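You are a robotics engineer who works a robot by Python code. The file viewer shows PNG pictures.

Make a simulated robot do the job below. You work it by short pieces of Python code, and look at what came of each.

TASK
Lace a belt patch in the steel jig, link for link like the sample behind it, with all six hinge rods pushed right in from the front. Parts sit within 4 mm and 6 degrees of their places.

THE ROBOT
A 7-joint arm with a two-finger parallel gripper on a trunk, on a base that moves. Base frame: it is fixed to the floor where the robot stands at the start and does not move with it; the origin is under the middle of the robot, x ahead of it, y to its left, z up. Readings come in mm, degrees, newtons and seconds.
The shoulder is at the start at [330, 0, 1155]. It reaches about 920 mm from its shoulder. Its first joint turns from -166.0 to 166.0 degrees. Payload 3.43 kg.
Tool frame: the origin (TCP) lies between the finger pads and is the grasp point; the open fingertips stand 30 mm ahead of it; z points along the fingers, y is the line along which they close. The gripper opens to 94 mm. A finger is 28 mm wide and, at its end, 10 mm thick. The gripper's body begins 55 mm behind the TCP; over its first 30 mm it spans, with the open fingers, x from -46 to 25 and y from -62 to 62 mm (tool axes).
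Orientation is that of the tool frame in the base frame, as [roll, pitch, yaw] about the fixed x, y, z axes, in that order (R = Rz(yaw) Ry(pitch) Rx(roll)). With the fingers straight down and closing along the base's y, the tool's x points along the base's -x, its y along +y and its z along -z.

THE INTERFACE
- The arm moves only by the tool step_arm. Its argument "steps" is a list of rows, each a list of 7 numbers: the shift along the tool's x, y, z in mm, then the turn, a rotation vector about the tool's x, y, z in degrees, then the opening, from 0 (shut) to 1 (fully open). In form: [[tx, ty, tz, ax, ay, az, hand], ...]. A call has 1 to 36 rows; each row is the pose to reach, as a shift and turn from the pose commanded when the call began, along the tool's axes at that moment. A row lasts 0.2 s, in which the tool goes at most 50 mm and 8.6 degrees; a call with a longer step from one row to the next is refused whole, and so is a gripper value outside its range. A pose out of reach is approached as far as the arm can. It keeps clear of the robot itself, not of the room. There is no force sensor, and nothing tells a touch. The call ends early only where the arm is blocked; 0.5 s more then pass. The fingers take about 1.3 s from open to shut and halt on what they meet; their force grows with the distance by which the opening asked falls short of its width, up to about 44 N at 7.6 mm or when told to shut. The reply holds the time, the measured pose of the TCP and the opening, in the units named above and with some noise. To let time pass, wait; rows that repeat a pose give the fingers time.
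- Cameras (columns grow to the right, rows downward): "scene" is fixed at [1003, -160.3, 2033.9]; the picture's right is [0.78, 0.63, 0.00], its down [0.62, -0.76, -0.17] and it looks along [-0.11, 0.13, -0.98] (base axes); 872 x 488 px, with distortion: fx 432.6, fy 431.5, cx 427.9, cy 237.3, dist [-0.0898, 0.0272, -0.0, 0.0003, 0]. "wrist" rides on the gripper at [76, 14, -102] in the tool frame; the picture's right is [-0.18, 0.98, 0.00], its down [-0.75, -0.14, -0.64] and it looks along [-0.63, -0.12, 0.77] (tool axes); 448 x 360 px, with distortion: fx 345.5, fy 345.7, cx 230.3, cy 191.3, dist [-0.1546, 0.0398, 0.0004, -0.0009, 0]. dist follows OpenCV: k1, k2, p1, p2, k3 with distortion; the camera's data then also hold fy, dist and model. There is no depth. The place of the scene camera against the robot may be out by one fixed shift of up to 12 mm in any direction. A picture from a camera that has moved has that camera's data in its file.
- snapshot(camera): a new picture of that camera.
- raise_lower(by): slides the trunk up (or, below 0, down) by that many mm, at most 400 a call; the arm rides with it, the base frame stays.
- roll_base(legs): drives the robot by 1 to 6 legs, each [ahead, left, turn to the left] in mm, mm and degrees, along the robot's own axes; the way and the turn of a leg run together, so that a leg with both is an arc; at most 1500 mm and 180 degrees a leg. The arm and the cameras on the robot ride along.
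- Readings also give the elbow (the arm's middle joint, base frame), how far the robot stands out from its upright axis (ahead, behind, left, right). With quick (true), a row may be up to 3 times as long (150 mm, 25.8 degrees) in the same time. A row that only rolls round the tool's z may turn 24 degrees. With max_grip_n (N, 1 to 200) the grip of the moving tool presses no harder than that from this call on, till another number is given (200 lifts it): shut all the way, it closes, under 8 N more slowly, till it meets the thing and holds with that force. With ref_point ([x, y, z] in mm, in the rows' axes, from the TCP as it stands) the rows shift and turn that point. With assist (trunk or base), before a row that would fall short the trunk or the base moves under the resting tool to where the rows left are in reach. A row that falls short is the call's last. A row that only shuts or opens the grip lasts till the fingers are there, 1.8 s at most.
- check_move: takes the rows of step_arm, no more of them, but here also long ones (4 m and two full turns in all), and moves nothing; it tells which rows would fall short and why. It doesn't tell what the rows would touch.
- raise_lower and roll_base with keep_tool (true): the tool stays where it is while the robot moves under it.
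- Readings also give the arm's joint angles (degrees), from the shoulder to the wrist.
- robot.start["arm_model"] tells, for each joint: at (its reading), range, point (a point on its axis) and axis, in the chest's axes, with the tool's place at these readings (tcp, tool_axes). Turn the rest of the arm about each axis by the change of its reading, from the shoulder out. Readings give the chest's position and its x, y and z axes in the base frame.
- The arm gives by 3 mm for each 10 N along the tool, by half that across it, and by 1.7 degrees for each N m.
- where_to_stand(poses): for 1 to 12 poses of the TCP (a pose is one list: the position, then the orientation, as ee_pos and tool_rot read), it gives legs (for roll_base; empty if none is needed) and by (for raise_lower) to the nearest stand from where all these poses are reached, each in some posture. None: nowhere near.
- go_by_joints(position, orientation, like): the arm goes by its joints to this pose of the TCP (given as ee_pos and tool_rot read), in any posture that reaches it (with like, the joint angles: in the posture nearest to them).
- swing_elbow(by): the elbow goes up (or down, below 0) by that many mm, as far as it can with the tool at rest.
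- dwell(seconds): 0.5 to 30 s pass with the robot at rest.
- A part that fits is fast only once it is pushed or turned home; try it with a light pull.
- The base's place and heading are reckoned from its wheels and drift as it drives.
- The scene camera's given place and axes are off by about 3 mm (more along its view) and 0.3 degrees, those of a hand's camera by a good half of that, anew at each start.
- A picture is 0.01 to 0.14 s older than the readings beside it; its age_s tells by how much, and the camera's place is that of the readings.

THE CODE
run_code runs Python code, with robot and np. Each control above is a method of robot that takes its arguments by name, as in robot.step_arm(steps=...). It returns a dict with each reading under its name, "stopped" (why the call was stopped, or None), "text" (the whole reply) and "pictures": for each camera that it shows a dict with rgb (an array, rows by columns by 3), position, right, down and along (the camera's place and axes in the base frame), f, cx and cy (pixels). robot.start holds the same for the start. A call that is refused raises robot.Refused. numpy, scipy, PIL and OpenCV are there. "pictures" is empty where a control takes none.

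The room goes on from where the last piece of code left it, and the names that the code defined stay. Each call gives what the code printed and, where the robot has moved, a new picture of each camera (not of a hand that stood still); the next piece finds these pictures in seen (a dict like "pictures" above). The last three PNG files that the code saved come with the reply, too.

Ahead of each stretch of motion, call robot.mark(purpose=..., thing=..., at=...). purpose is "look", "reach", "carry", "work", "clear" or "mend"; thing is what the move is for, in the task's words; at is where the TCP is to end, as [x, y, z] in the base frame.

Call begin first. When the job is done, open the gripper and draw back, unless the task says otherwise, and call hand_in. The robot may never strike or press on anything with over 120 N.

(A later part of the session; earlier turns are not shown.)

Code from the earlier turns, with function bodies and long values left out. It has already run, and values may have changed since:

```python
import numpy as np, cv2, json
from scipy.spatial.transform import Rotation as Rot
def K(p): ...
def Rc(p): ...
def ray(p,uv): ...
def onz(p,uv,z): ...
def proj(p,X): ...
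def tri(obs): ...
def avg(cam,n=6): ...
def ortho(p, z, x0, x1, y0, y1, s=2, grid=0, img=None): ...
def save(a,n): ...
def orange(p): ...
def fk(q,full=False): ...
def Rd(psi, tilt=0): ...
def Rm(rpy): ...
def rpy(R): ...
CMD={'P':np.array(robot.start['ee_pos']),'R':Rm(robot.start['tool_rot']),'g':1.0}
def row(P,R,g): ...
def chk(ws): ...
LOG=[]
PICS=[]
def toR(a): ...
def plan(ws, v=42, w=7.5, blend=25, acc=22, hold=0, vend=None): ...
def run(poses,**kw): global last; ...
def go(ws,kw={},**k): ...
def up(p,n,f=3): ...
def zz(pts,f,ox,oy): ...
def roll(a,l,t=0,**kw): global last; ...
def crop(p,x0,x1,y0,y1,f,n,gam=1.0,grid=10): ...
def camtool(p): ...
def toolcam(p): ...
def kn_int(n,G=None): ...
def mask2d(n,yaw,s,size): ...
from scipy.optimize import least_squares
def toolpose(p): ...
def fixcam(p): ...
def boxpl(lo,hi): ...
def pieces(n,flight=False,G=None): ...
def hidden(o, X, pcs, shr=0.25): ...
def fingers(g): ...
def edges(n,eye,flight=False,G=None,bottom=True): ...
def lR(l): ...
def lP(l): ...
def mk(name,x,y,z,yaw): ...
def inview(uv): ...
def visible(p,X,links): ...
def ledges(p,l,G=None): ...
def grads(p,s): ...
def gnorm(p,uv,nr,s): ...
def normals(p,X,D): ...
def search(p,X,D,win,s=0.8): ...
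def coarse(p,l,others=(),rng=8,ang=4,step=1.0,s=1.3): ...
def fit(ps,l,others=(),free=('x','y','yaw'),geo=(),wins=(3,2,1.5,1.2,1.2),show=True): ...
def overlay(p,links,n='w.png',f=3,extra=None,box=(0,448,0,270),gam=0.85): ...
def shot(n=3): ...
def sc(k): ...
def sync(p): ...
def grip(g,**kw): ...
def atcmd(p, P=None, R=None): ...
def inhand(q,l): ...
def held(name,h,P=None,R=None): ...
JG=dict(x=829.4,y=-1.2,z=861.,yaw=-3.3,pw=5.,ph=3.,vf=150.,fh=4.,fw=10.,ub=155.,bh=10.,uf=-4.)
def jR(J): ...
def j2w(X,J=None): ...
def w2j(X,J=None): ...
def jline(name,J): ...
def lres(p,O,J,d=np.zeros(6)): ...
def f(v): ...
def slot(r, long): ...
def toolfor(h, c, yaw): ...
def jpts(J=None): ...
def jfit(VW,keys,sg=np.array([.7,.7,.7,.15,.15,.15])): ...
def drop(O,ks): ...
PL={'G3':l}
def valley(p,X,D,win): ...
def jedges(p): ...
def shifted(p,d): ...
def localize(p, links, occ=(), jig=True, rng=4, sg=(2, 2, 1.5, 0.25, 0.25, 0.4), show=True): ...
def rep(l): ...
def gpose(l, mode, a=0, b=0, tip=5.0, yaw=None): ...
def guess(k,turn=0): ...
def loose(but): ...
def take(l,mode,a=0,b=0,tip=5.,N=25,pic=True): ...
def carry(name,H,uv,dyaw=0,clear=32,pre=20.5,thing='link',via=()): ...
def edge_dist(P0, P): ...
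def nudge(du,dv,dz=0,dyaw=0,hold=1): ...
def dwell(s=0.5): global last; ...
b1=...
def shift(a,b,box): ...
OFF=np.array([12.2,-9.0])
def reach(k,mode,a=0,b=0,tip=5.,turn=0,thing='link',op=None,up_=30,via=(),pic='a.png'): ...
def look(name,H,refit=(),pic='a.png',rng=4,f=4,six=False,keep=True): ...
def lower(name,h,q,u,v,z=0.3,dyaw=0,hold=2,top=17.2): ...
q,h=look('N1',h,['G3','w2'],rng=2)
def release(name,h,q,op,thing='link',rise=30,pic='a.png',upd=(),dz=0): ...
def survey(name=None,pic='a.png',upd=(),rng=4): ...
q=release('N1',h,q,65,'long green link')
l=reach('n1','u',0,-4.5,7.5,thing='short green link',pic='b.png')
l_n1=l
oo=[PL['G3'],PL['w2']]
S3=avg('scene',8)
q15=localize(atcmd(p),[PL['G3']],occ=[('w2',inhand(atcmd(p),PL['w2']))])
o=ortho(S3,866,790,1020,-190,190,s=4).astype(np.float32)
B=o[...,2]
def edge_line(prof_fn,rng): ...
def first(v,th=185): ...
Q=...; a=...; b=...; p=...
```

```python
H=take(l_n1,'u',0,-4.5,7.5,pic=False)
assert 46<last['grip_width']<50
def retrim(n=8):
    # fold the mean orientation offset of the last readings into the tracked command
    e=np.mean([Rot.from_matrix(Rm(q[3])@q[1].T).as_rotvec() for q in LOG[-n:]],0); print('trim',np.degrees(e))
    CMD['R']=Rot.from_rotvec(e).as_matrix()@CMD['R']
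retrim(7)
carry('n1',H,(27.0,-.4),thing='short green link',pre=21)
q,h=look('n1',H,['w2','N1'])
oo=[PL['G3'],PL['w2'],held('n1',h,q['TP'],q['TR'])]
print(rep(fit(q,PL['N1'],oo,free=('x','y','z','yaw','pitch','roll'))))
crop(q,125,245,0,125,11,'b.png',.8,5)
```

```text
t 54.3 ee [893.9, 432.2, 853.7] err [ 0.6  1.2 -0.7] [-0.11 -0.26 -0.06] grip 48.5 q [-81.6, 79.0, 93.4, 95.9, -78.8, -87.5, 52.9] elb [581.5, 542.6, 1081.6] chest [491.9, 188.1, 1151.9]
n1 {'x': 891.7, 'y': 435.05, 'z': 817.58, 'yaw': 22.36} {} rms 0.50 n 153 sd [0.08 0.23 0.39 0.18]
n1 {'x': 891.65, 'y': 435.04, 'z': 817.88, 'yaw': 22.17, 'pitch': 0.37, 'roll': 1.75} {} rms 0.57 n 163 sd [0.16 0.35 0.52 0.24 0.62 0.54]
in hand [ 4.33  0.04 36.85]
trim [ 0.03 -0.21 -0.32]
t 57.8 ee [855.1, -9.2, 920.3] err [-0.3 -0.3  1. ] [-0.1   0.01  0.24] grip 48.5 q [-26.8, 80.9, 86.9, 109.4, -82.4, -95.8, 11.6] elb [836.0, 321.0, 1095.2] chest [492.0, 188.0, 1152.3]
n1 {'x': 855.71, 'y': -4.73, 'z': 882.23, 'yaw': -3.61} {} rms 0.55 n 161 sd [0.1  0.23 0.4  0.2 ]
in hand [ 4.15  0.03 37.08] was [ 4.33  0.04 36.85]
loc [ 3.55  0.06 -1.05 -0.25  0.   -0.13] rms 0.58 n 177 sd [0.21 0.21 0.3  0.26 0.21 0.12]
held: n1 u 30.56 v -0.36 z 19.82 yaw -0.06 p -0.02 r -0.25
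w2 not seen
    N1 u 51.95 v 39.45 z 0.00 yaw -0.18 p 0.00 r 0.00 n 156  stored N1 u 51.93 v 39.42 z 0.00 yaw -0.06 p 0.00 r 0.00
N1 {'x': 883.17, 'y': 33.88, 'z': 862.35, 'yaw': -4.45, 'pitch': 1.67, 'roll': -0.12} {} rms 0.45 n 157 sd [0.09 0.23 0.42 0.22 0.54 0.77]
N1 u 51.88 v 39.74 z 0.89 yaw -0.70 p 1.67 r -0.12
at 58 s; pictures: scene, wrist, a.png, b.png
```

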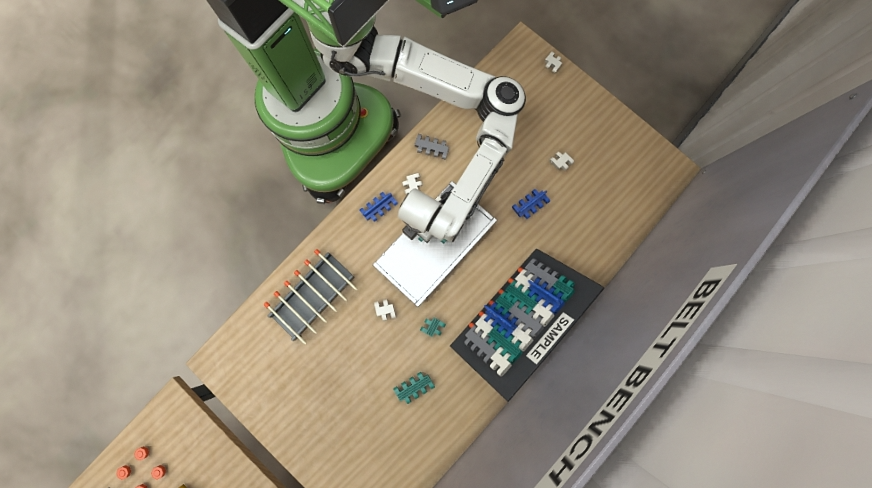

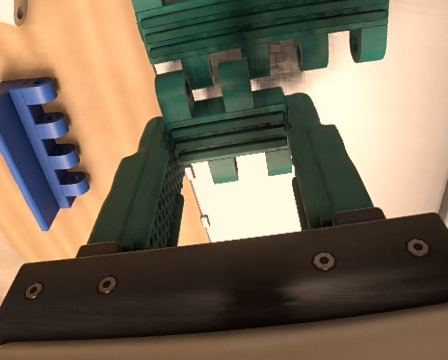

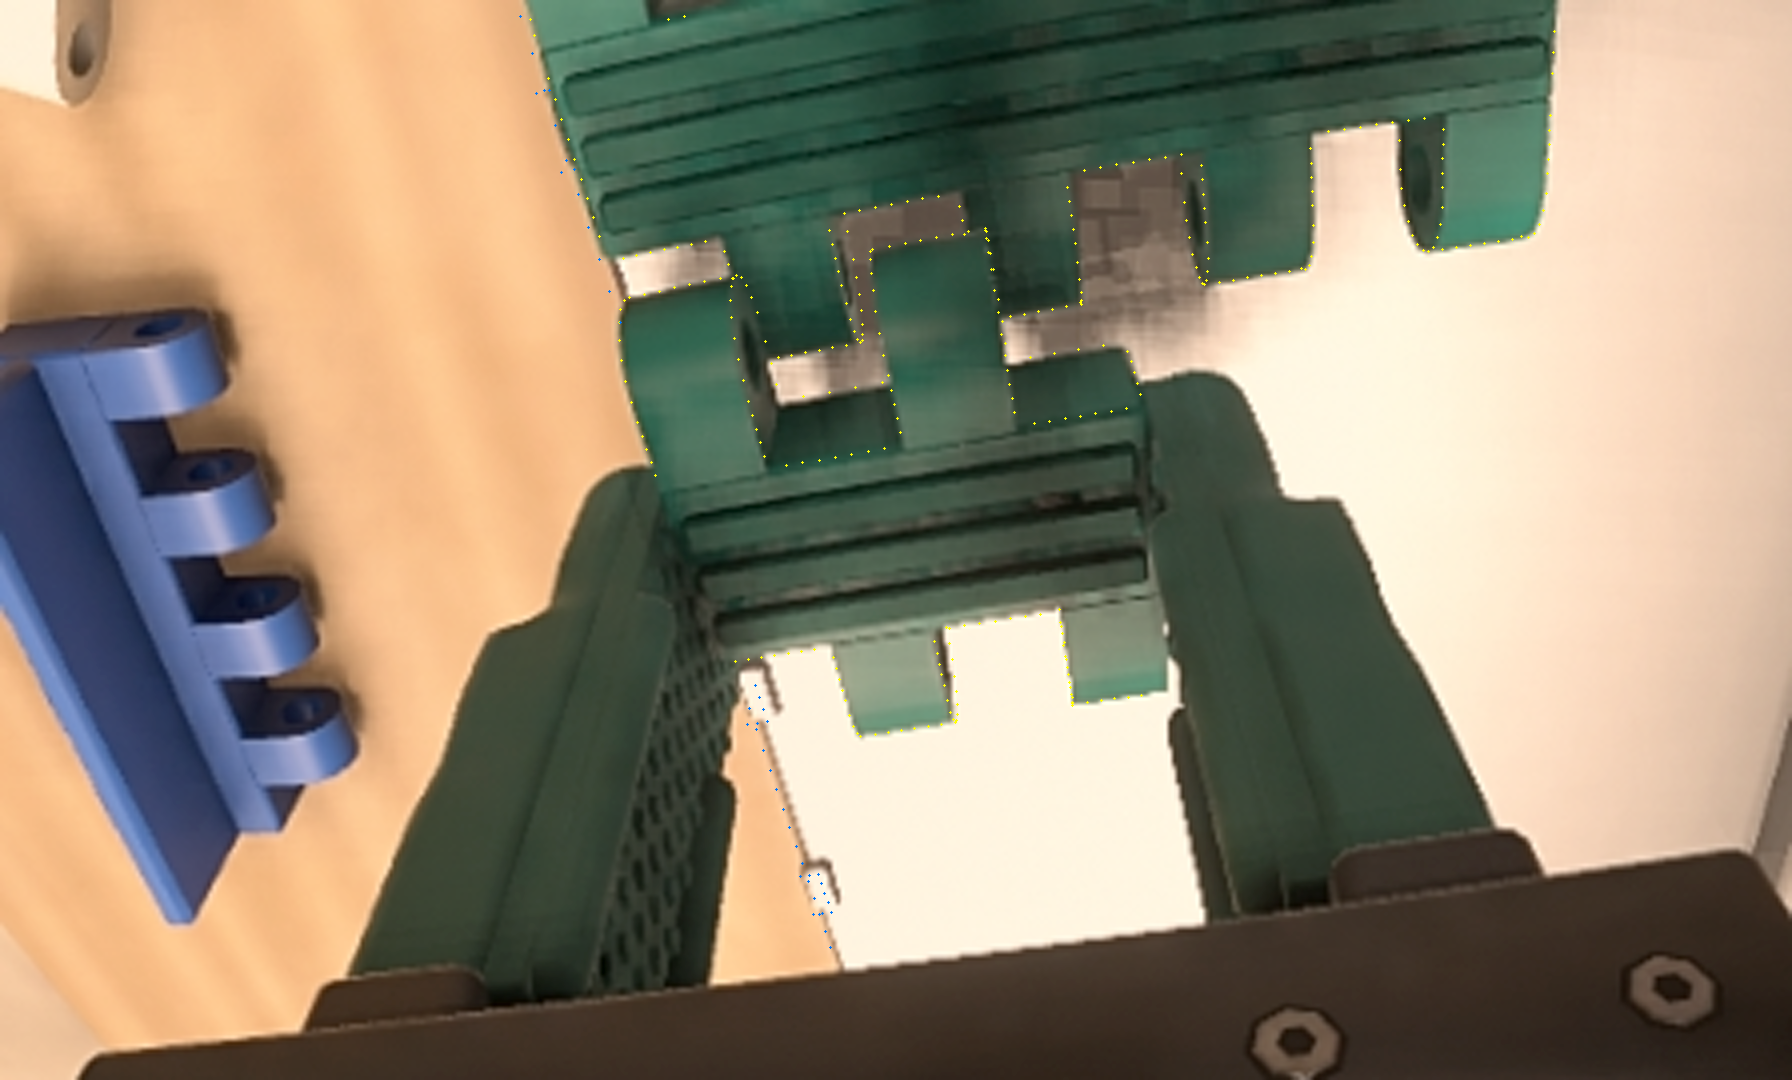

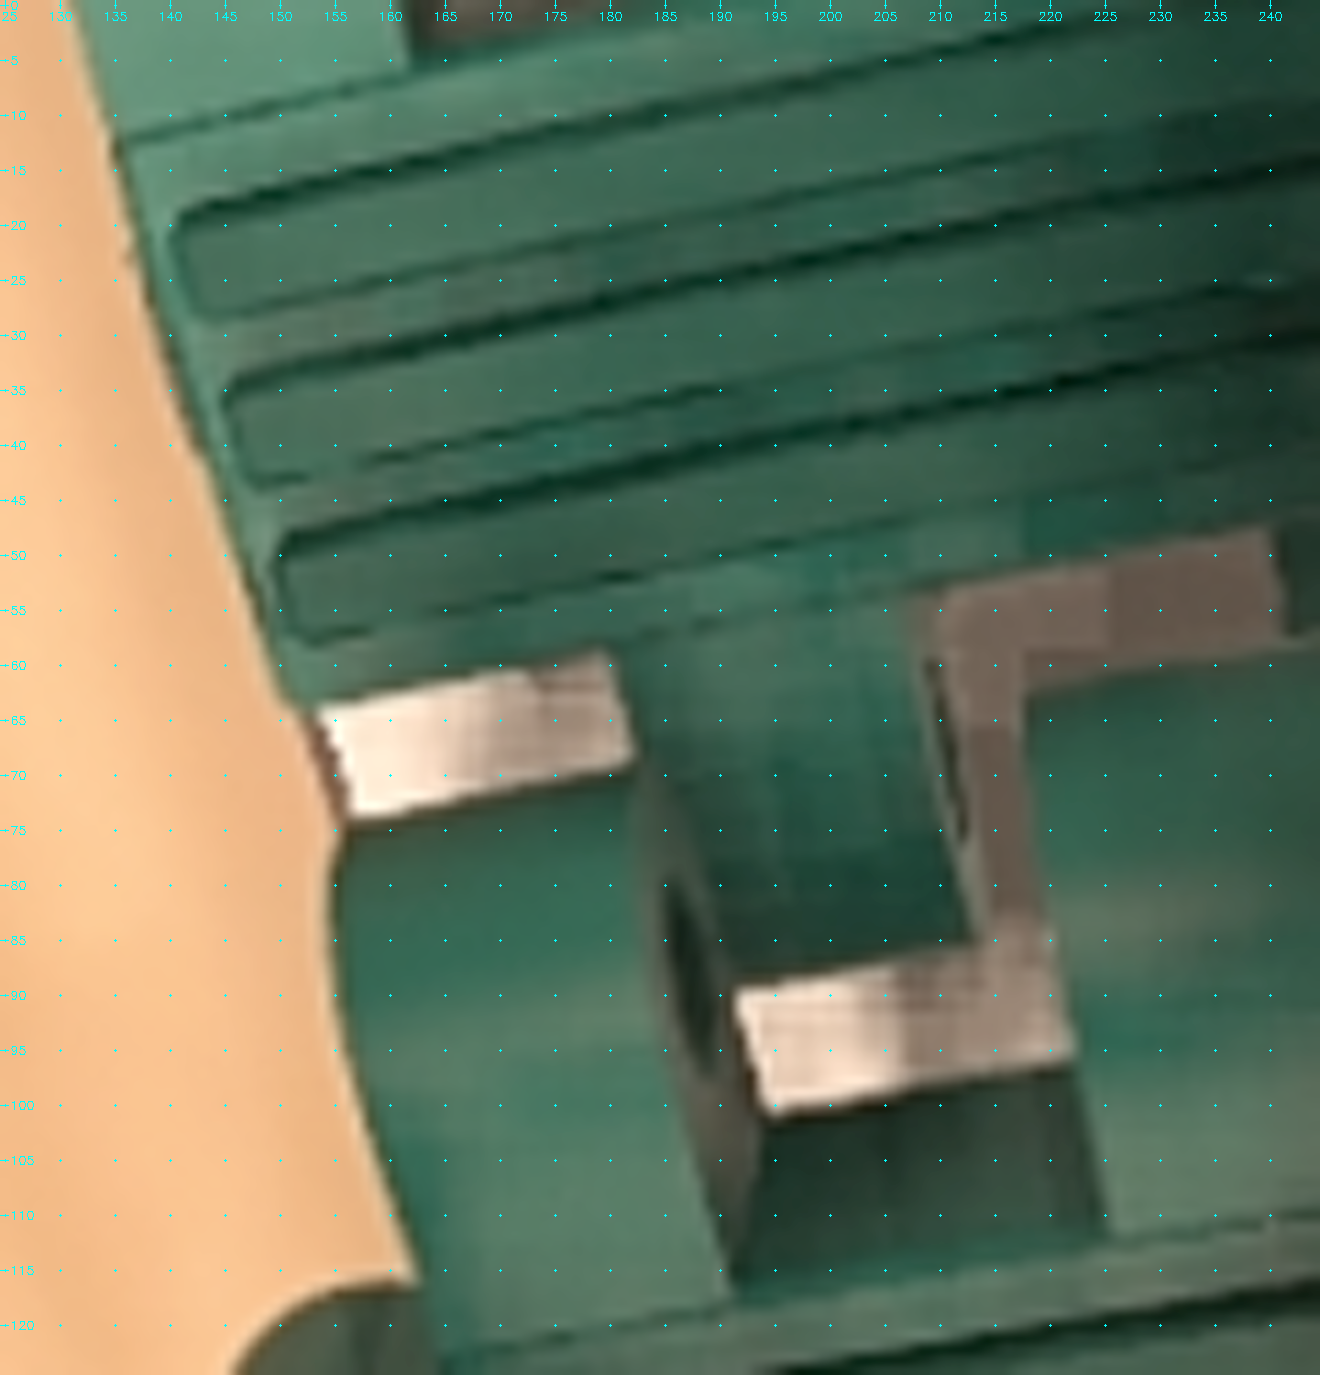

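```python
Q=atcmd(PICS[-1]); hn=inhand(q,PL['N1'])
def lines(Q,oc):
    out=[]
    for nm,a,b in (('front',(JG['uf'],-150,0),(JG['uf'],145,0)),('back',(JG['ub'],-145,0),(JG['ub'],145,0))):
        X=j2w(np.linspace(a,b,300)); D=np.tile(X[1]-X[0],(300,1)); D/=np.linalg.norm(D[0]); ok=visible(Q,X,oc)
        if nm=='front': ok&=np.abs((w2j(X)[:,1]+20)%40-20)>8
        if ok.sum()<5: continue
        t,nr,w=search(Q,X[ok],D[ok],4); Y=w2j(onz(Q,t,X[0,2]))[w>.5]; print(nm,Y[::4,:2].round(1).tolist())
lines(Q,[held('n1',h,Q['TP'],Q['TR']),held('N1',hn,Q['TP'],Q['TR'])])
a=fit(Q,held('N1',hn,Q['TP'],Q['TR']),[held('n1',h,Q['TP'],Q['TR'])],free=('x','y','z','yaw','pitch','roll')); print(rep(a))
b=fit(Q,coarse(Q,b1,rng=4,ang=0)); print(b1['x'],b1['y'])
Q10=atcmd(PICS[10]); m=held('w2',(np.array([4.3,0,37.2]),Rd(-90).T),Q10['TP'],Q10['TR']); lines(Q10,[m,PL['G3']]); print(rep(fit(Q10,coarse(Q10,PL['G3'],[m],rng=3,ang=0),[m],free=('x','y','z','yaw','pitch','roll'))))
crop(Q,175,235,155,245,13,'b.png',1.3,5); crop(Q,410,448,140,230,13,'c.png',1,5)
```

```text
front [[-5.3, -98.3], [-5.3, -94.4], [-5.2, -90.4], [-4.9, -69.5], [-5.0, -65.6], [-4.9, -61.6], [-5.0, -57.7], [-5.0, -53.7], [-4.9, -49.7], [-4.7, 20.5]]
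N1 {'x': 879.52, 'y': 34.12, 'z': 863.58, 'yaw': -4.31, 'pitch': 1.69, 'roll': 0.12} {} rms 0.45 n 157 sd [0.09 0.23 0.42 0.22 0.55 0.77]
N1 u 48.22 v 39.74 z 2.12 yaw -0.56 p 1.69 r 0.12
B1 {'x': 711.11, 'y': -22.69, 'yaw': 78.12} {} rms 0.42 n 214 sd [0.16 0.12 0.24]
712.6127474598418 -24.159586311313024
front [[-2.9, -17.8], [-2.9, -13.8], [-3.0, -9.9], [-3.2, 10.8], [-3.2, 14.7], [-3.3, 18.7], [-3.1, 22.6], [-3.1, 26.6], [-3.1, 30.5], [-3.4, 100.6], [-3.0, 104.5], [-3.0, 108.5], [-2.9, 128.2]]
G3 {'x': 887.24, 'y': 112.9, 'z': 862.03, 'yaw': -3.38, 'pitch': -0.63, 'roll': 0.28} {} rms 0.50 n 158 sd [0.09 0.26 0.47 0.22 0.5  0.9 ]
G3 u 50.77 v 118.85 z 0.56 yaw 0.37 p -0.63 r 0.28
at 58 s; pictures: b.png, c.png
```

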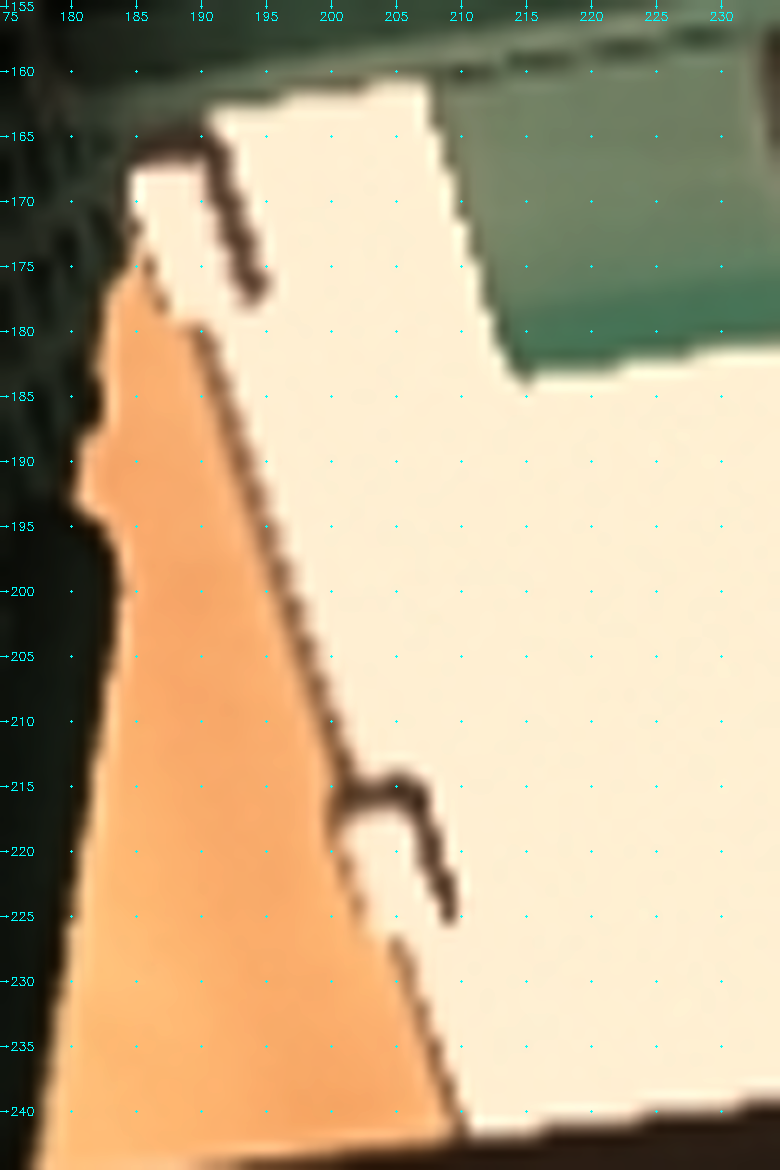

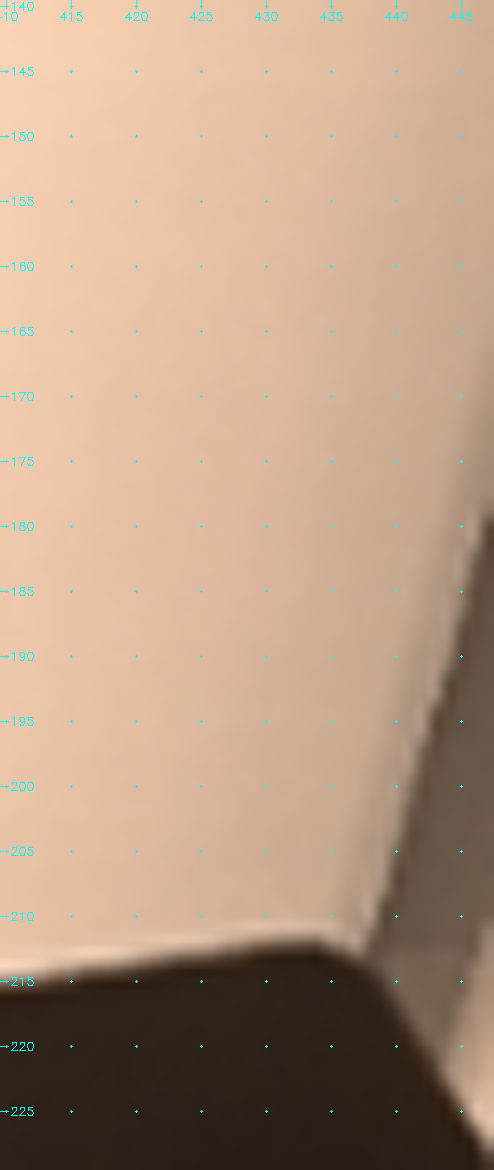

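```python
N6=fit(q,PL['N1'],[held('n1',h,q['TP'],q['TR'])],free=('x','y','z','yaw','pitch','roll'),show=False)
lower('n1',h,q,27.3,-.4,z=5,hold=0)
robot.mark(purpose='mend',thing='long green link',at=(CMD['P']+[2.5,0,0]).round().tolist())
P,R=CMD['P'].copy(),CMD['R'].copy()
run([(P+jR(JG)@[s,0,0],R,0.) for s in (.5,1.3,2.1,2.6,2.6,2.6)])
def sidecheck(name,h,keys):
    W=shot(); Q=atcmd(W); m=held(name,h,Q['TP'],Q['TR']); m=fit(Q,m,free=('x','y','z','yaw'),wins=(1.5,1.2),show=False); print('held',rep(m)); oc=[m]
    for k in keys:
        a=coarse(Q,PL[k],[m],rng=5,ang=0,step=.5); a=fit(Q,a,[m],free=('x','y','z','yaw','pitch','roll')); print(rep(a)); oc.append(a)
    lines(Q,oc); overlay(Q,oc,'a.png',4); return Q,oc
Q,oc=sidecheck('n1',h,['N1'])
```

```text
shift [ -3.25   0.17 -14.82] yaw 0.06
t 59.7 ee [854.5, -7.4, 906.1] err [2.3 1.3 1.6] [-0.1   0.01  0.19] grip 48.5 q [-27.0, 80.7, 88.6, 109.8, -81.7, -94.3, 11.2] elb [835.0, 319.7, 1091.8] chest [493.1, 188.3, 1149.8]
t 61.0 ee [855.2, -10.4, 904.5] err [ 0.5 -1.5  0. ] [-0.1   0.01  0.19] grip 48.5 q [-26.8, 80.7, 88.6, 109.1, -81.6, -94.3, 11.7] elb [836.0, 320.8, 1090.4] chest [493.0, 188.3, 1149.9]
held n1 u 26.36 v -0.26 z 6.27 yaw 0.21 p 0.00 r 0.00
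N1 {'x': 881.14, 'y': 34.47, 'z': 862.01, 'yaw': -3.03, 'pitch': -0.38, 'roll': -0.3} {} rms 0.45 n 181 sd [0.07 0.17 0.29 0.19 0.43 0.6 ]
N1 u 49.81 v 40.19 z 0.55 yaw 0.72 p -0.38 r -0.30
front [[-5.6, -71.8], [-5.7, -67.8], [-5.9, -62.9], [-5.9, -58.9], [-5.6, -54.9], [-5.6, -51.0], [-2.2, 22.7]]
at 61 s; pictures: scene, wrist, a.png
```

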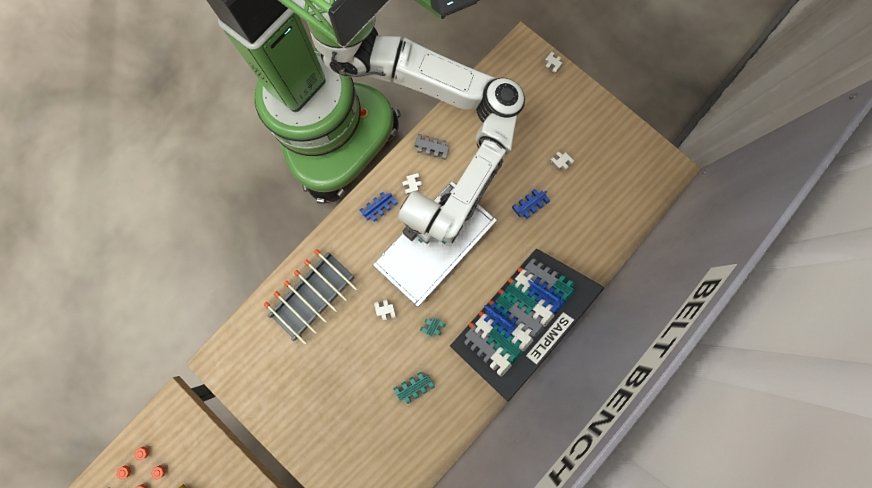

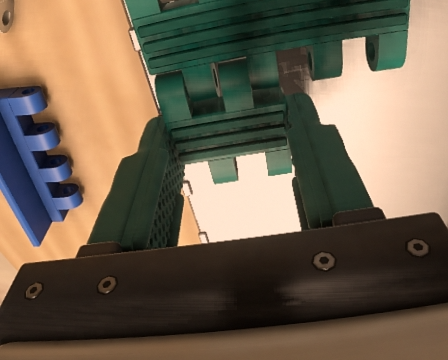

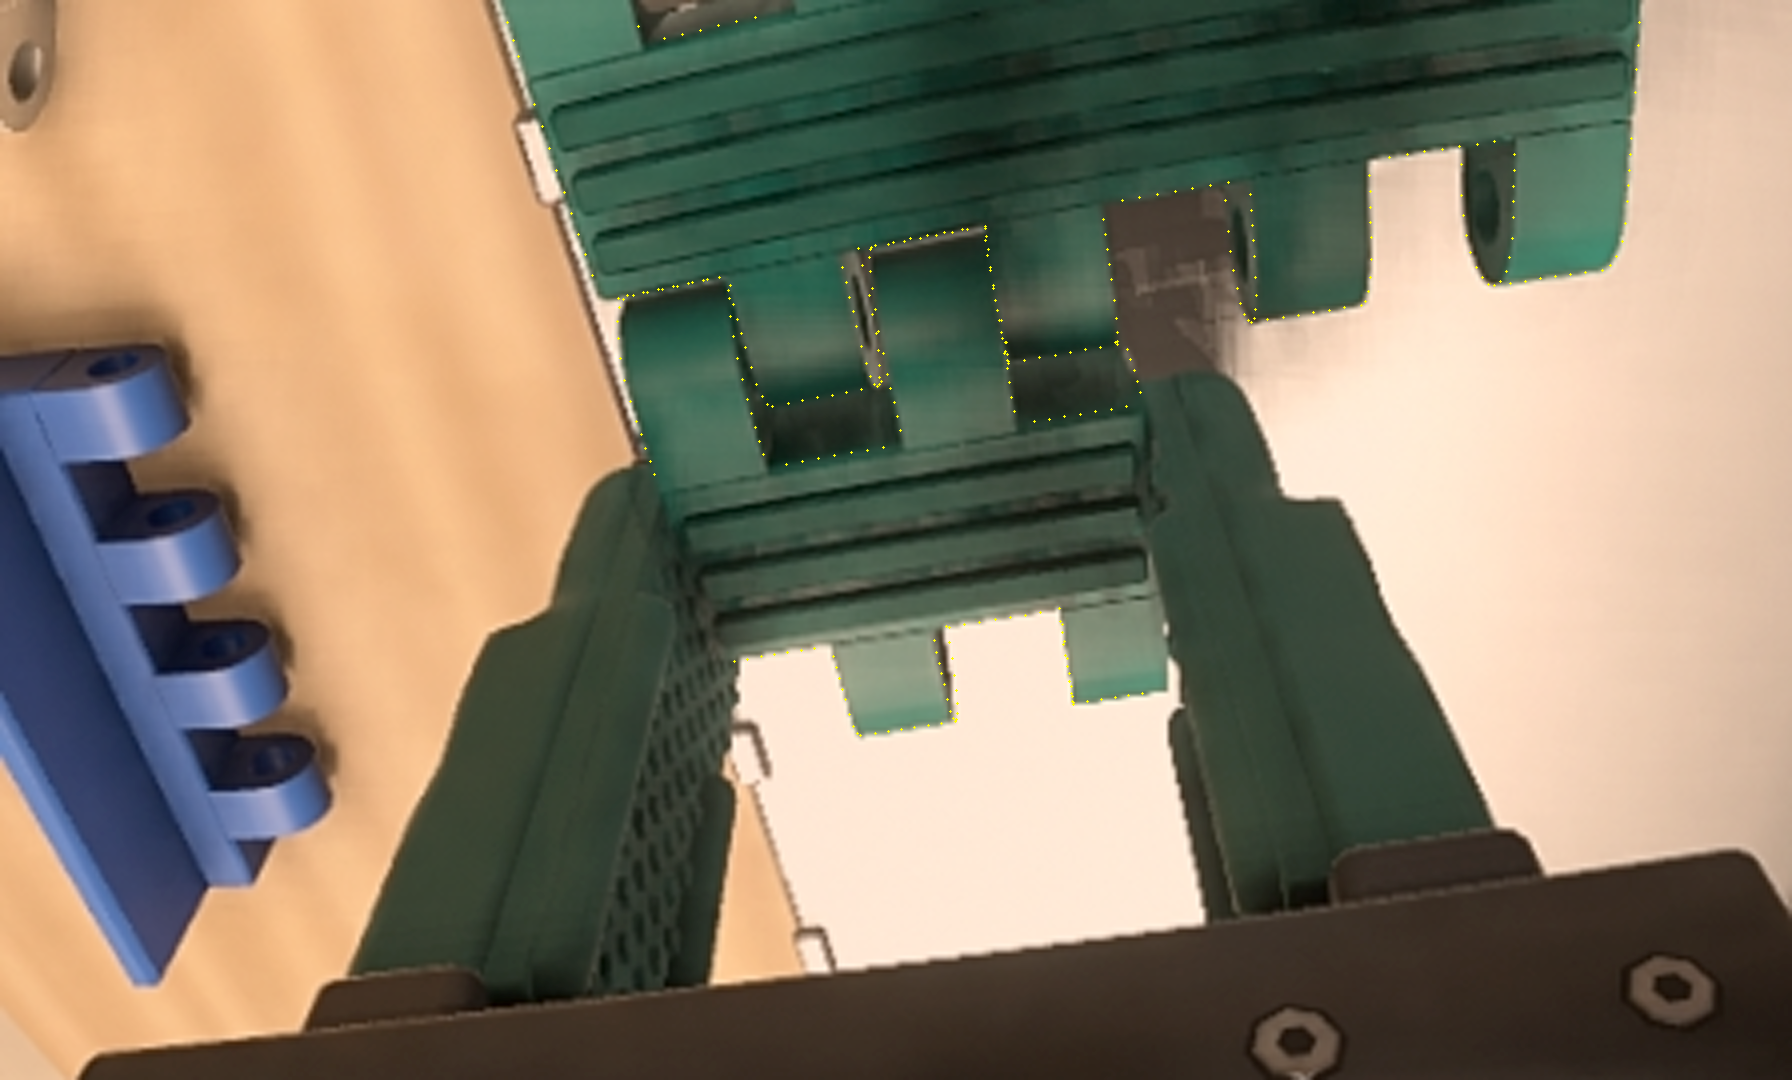

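```python
robot.mark(purpose='carry',thing='short green link',at=(CMD['P']+[-1.3,0,-5.5]).round().tolist())
P,R=CMD['P'].copy(),CMD['R'].copy()
run([(P+jR(JG)@[a,0,b],R,0.) for a,b in ((-.4,-.7),(-.9,-2.2),(-1.2,-4),(-1.2,-5.2),(-1.2,-5.5),(-1.2,-5.5),(-1.2,-5.5))])
PL['N1']=mk('N1',*j2w([53.0,39.8,0]),JG['yaw']+.5)
Q,oc=sidecheck('n1',h,['N1'])
```

```text
t 62.5 ee [854.4, -8.7, 900.1] err [0.8 0.1 1.1] [-0.1   0.01  0.19] grip 48.5 q [-26.9, 80.2, 89.0, 109.2, -81.1, -94.0, 11.6] elb [836.8, 319.8, 1086.1] chest [493.1, 188.3, 1149.9]
held n1 u 25.25 v 0.54 z 1.73 yaw 0.11 p 0.00 r 0.00
N1 {'x': 880.99, 'y': 34.47, 'z': 861.59, 'yaw': -3.08, 'pitch': -0.26, 'roll': -0.44} {} rms 0.41 n 182 sd [0.07 0.16 0.27 0.18 0.43 0.55]
N1 u 49.66 v 40.18 z 0.13 yaw 0.67 p -0.26 r -0.44
front [[-5.9, -71.9], [-5.6, -65.8], [-5.7, -61.9], [-5.8, -58.0], [-5.7, -52.0]]
at 63 s; pictures: scene, wrist, a.png
```

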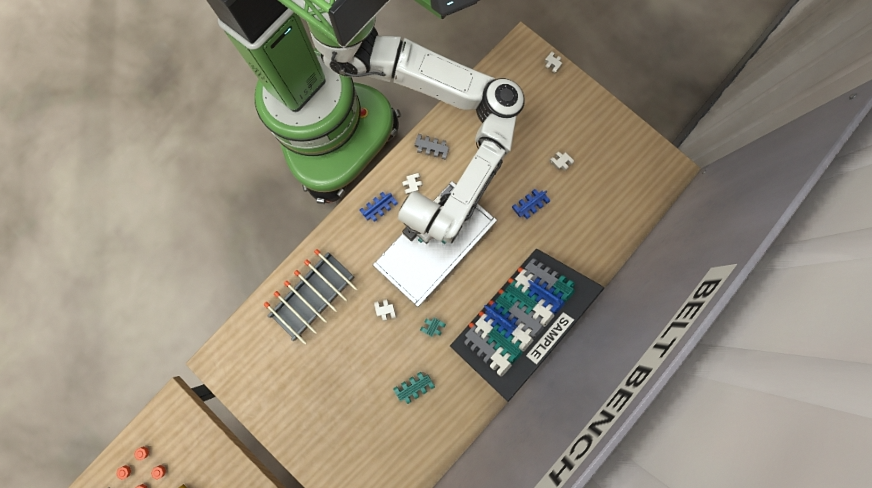

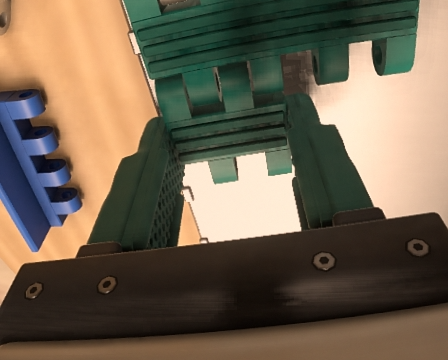

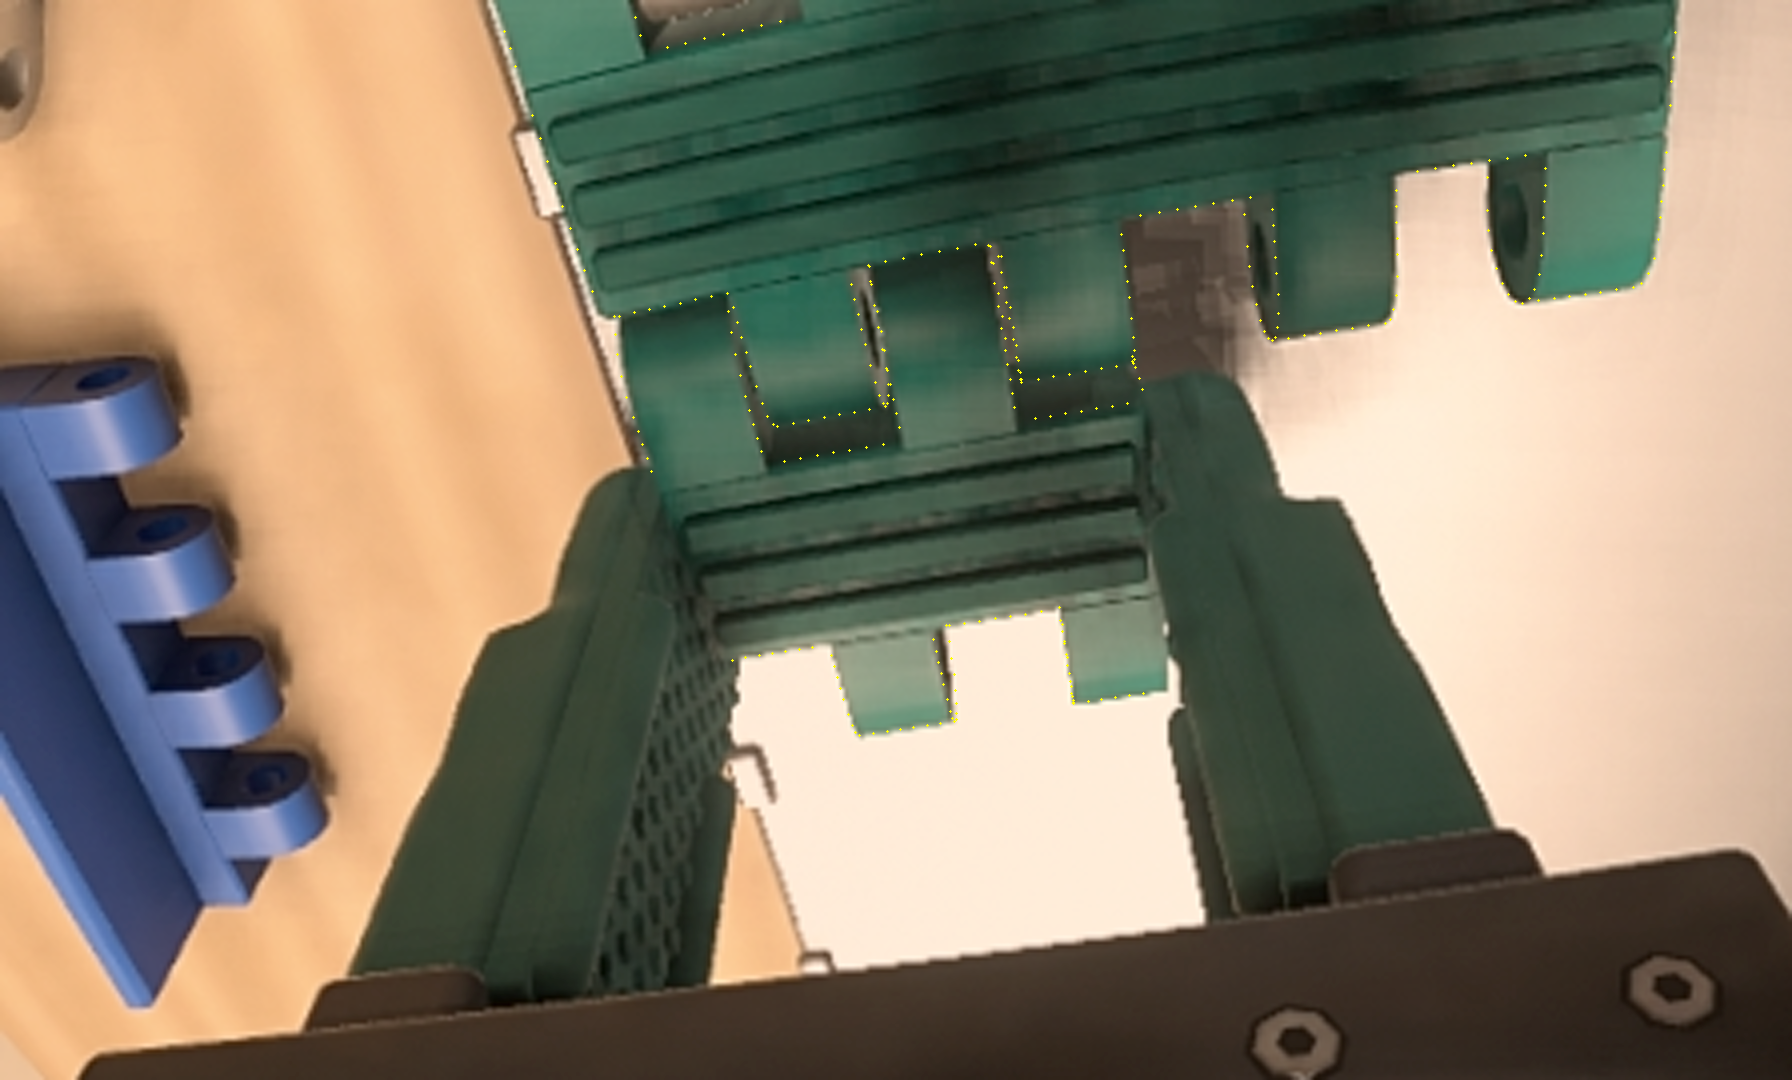

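```python
PL['N1']=mk('N1',*j2w([52.6,39.8,0]),JG['yaw']+.6)
q=localize(Q,[PL['N1']],occ=[('n1',h)],jig=False)
q=release('n1',h,q,54,'short green link')
l=reach('G2','v',18.75,tip=4,turn=-180,thing='long grey link',pic='b.png')
```

```text
loc [ 2.93 -0.74 -0.31  0.11  0.06  0.01] rms 0.42 n 183 sd [0.1  0.13 0.23 0.27 0.19 0.1 ]
t 64.3 ee [852.9, -9.0, 929.6] err [-0.7 -0.2  0.6] [-0.1   0.01  0.19] grip 54.4 q [-26.5, 82.2, 85.9, 109.6, -84.0, -96.3, 11.1] elb [837.4, 317.5, 1101.3] chest [493.1, 188.3, 1149.8]
loc [ 2.73 -0.73 -0.19  0.03  0.14 -0.1 ] rms 0.48 n 216 sd [0.23 0.19 0.23 0.19 0.21 0.08]
    N1 u 52.58 v 39.81 z 0.00 yaw 0.55 p 0.00 r 0.00 n 176 rms 0.49  stored N1 u 52.60 v 39.80 z 0.00 yaw 0.60 p 0.00 r 0.00
    n1 u 28.37 v -0.39 z 0.00 yaw -0.02 p 0.00 r 0.00 n 152 rms 0.53  stored n1 u 28.07 v -1.01 z 0.00 yaw 0.14 p 0.00 r 0.00
      6dof n1 u 28.42 v -0.44 z 0.07 yaw -0.31 p -0.10 r 2.15
t 67.6 ee [743.0, 424.5, 880.2] err [ 0.5 -0.6 -0.9] [-0.11 -0.09  0.2 ] grip 78.5 q [-104.2, 82.0, 95.8, 122.0, -80.1, -89.2, 78.0] elb [439.5, 553.0, 1098.5] chest [492.7, 187.8, 1152.5]
G2 {'x': 744.56, 'y': 443.98, 'z': 817.06, 'yaw': -95.86} {} rms 0.37 n 292 sd [0.05 0.08 0.19 0.08]
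guess 744.5165829145728 443.747068676717 -96.3
at 68 s; pictures: scene, wrist, a.png, b.png
```

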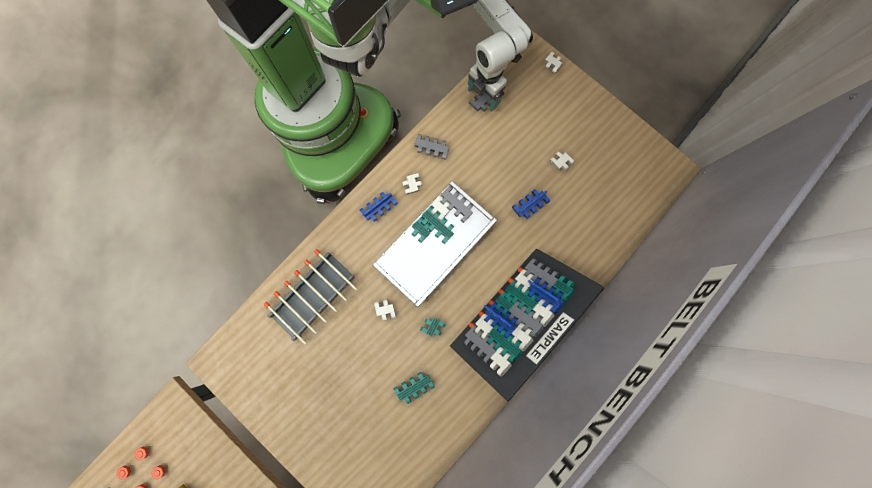

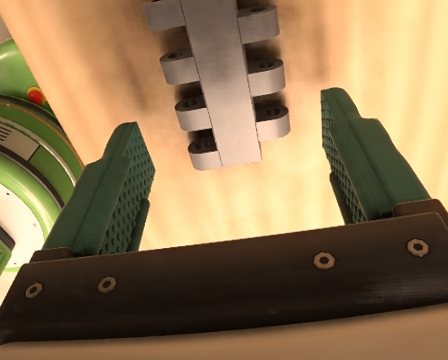

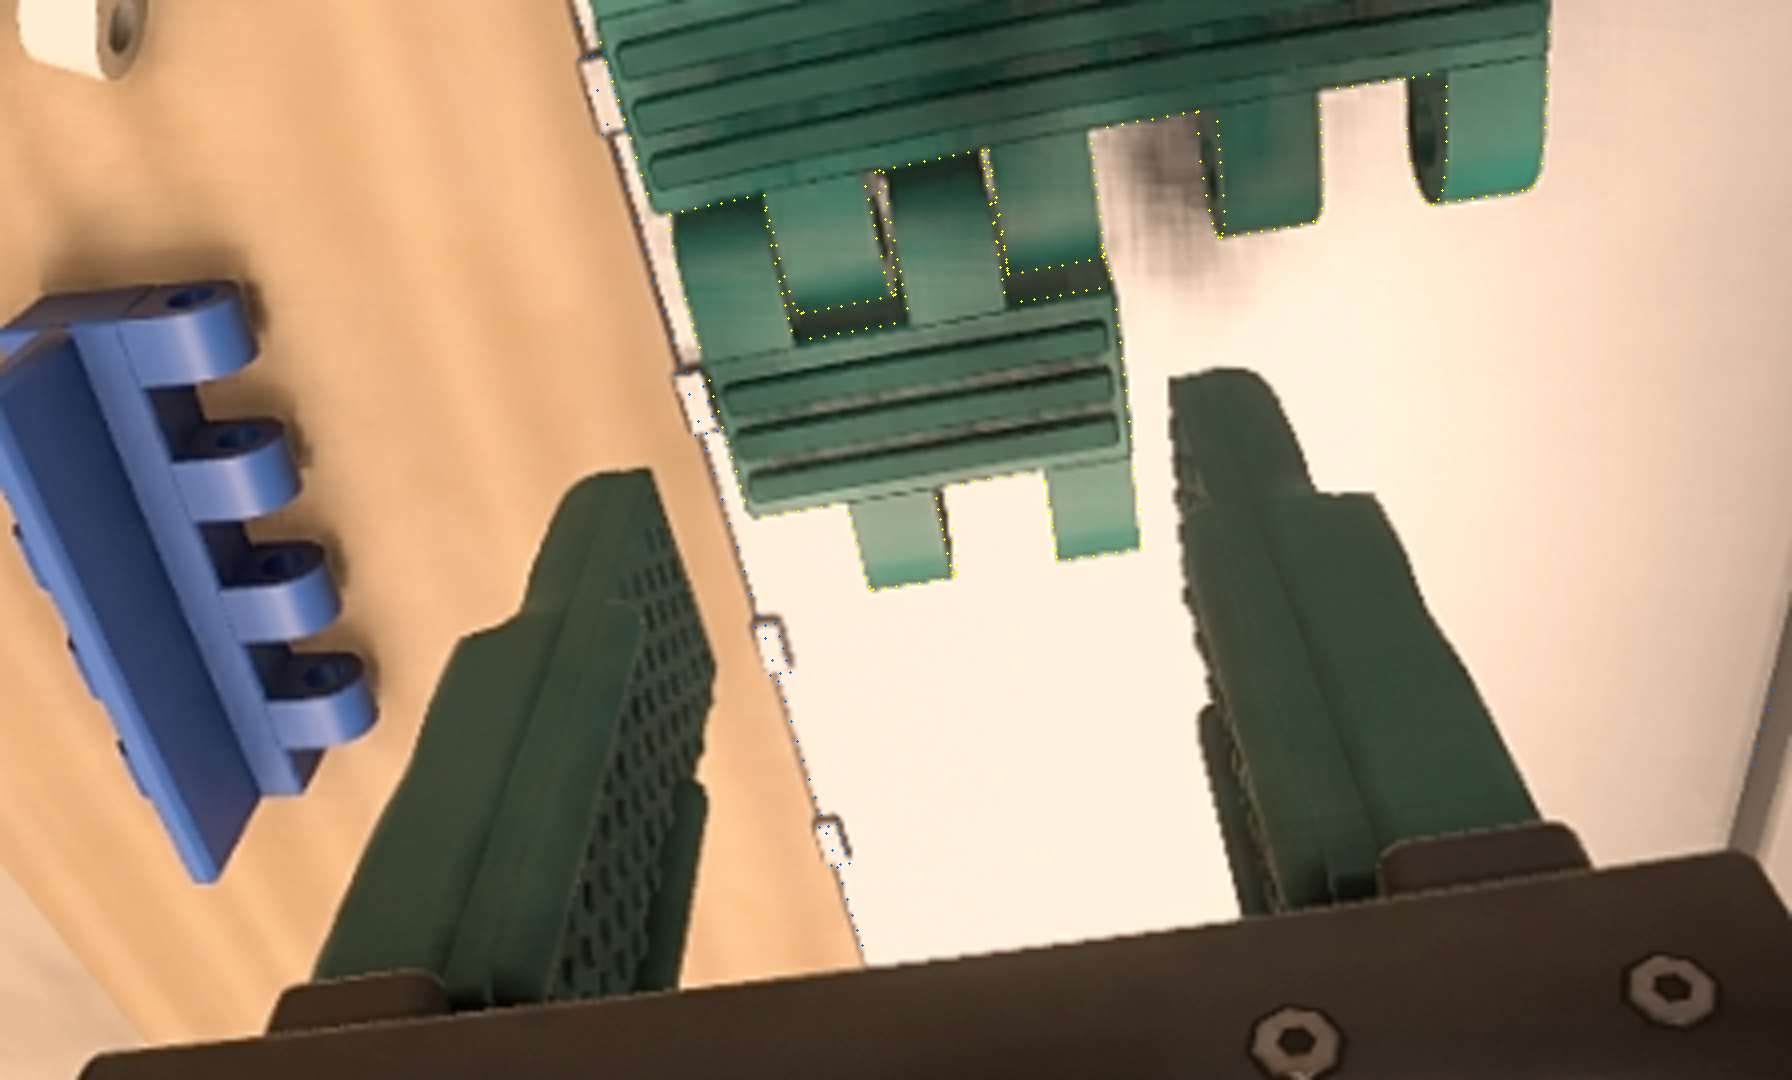

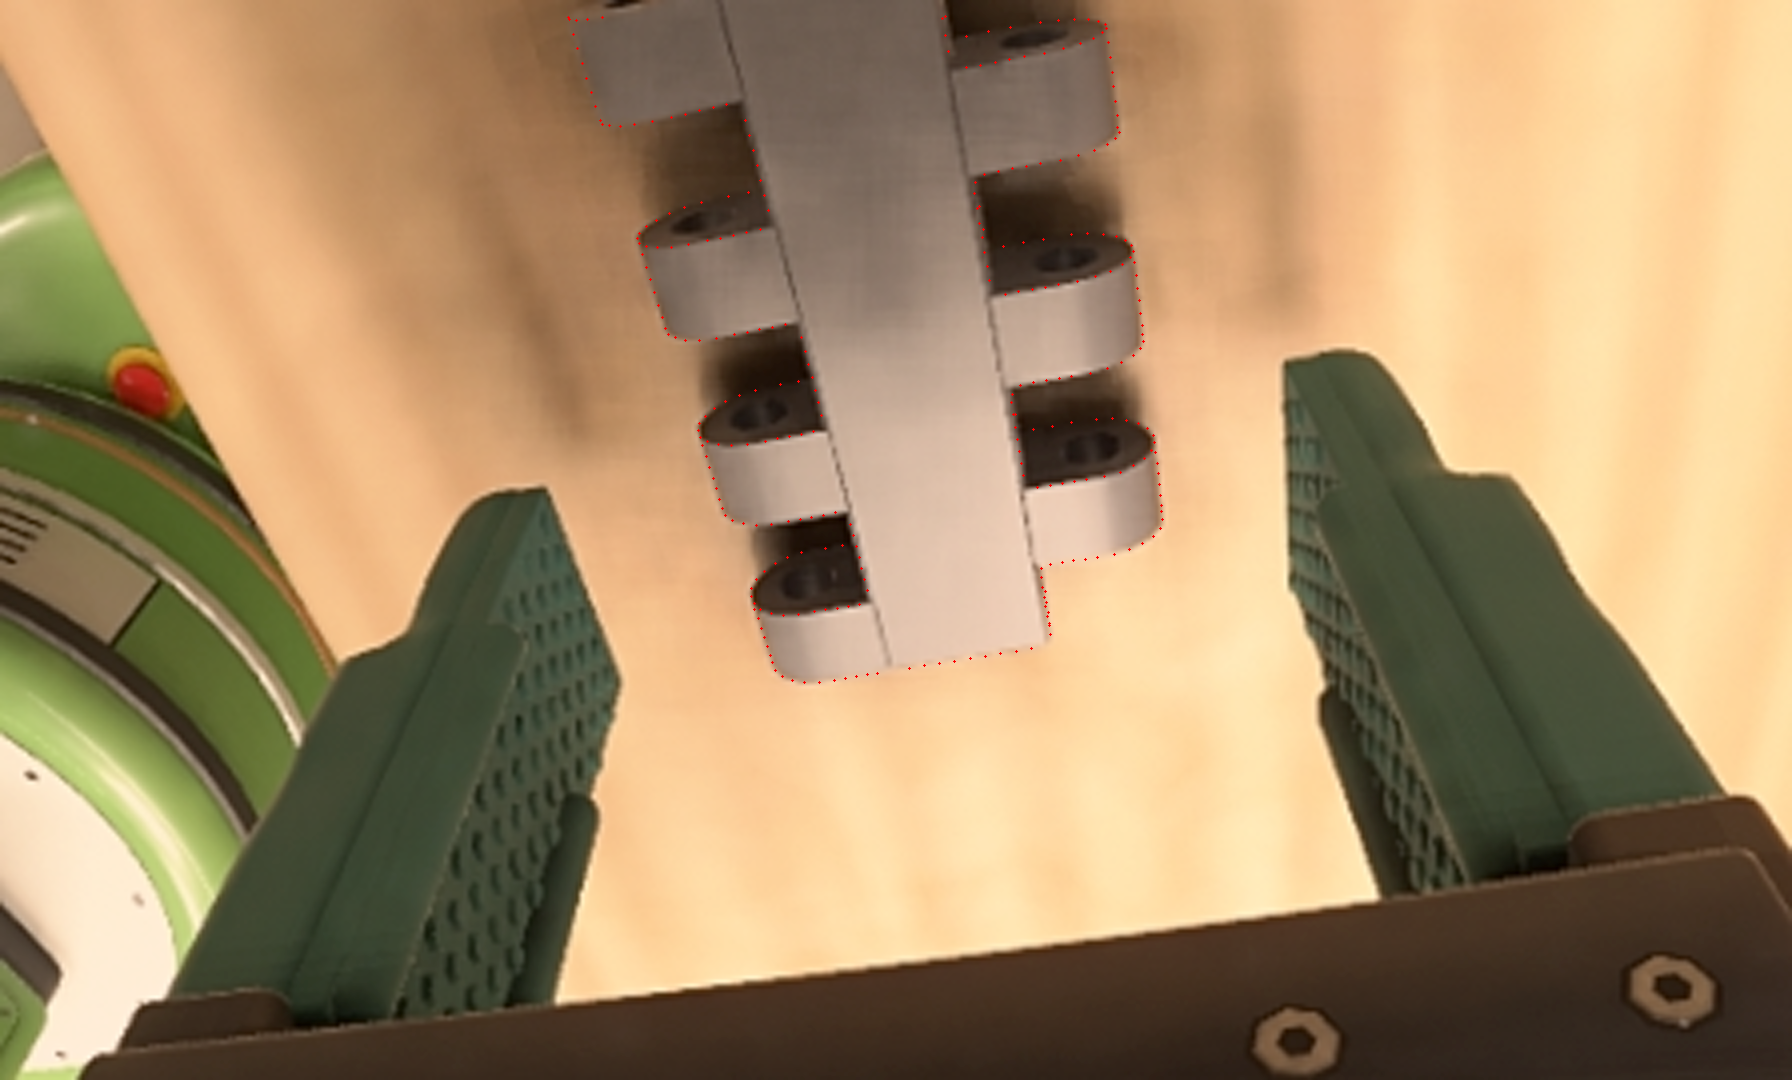

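```python
H=take(l,'v',18.75,0,4.0,N=30,pic=False)
assert 53<last['grip_width']<57
CMD['P']=CMD['P']+[1.8,-.8,0]; OFF=OFF+[1.8,-.8]
carry('G2',H,(102.8,0),thing='long grey link',pre=20)
q,h=look('G2',H,['G3','w2','N1','n1'],six=True)
```

```text
t 71.4 ee [743.5, 424.3, 851.2] err [ 0.9 -1.   0.1] [-0.11 -0.09  0.16] grip 54.9 q [-104.3, 79.5, 99.1, 120.6, -76.4, -87.7, 78.3] elb [436.0, 550.2, 1079.9] chest [492.7, 187.8, 1152.5]
G2 {'x': 744.51, 'y': 443.37, 'z': 817.06, 'yaw': -95.68} {} rms 0.51 n 266 sd [0.08 0.11 0.22 0.11]
G2 {'x': 744.52, 'y': 443.54, 'z': 817.3, 'yaw': -95.75, 'pitch': 0.32, 'roll': -0.33} {} rms 0.45 n 264 sd [0.08 0.16 0.28 0.13 0.24 0.34]
in hand [18.14  0.01 34.01]
t 75.3 ee [947.8, -12.2, 917.0] err [-1.7 -1.8  1.5] [0.11 0.19 0.13] grip 54.9 q [-23.4, 78.2, 81.7, 91.2, -78.4, -98.4, -62.2] elb [838.2, 299.6, 1079.8] chest [492.9, 187.7, 1152.4]
G2 {'x': 931.47, 'y': -9.23, 'z': 881.28, 'yaw': -3.76, 'pitch': -0.03, 'roll': 0.01} {} rms 0.47 n 271 sd [0.12 0.08 0.21 0.1  0.2  0.33]
in hand [18.05 -0.11 34.19] was [18.14  0.01 34.01]
loc [-0.29 -1.55  0.23  0.01 -0.01 -0.07] rms 0.43 n 108 sd [0.19 0.15 0.38 0.16 0.17 0.12]
held: G2 u 102.70 v -1.66 z 20.05 yaw -0.09 p -0.04 r 0.01
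    G3 u 52.35 v 119.80 z 0.00 yaw -1.18 p 0.00 r 0.00 n 20  stored G3 u 52.05 v 119.10 z 0.00 yaw -0.25 p 0.00 r 0.00
w2 not seen
    N1 u 52.62 v 39.83 z 0.00 yaw 0.57 p 0.00 r 0.00 n 75  stored N1 u 52.60 v 39.80 z 0.00 yaw 0.60 p 0.00 r 0.00
n1 not seen
at 75 s; pictures: scene, wrist, a.png
```

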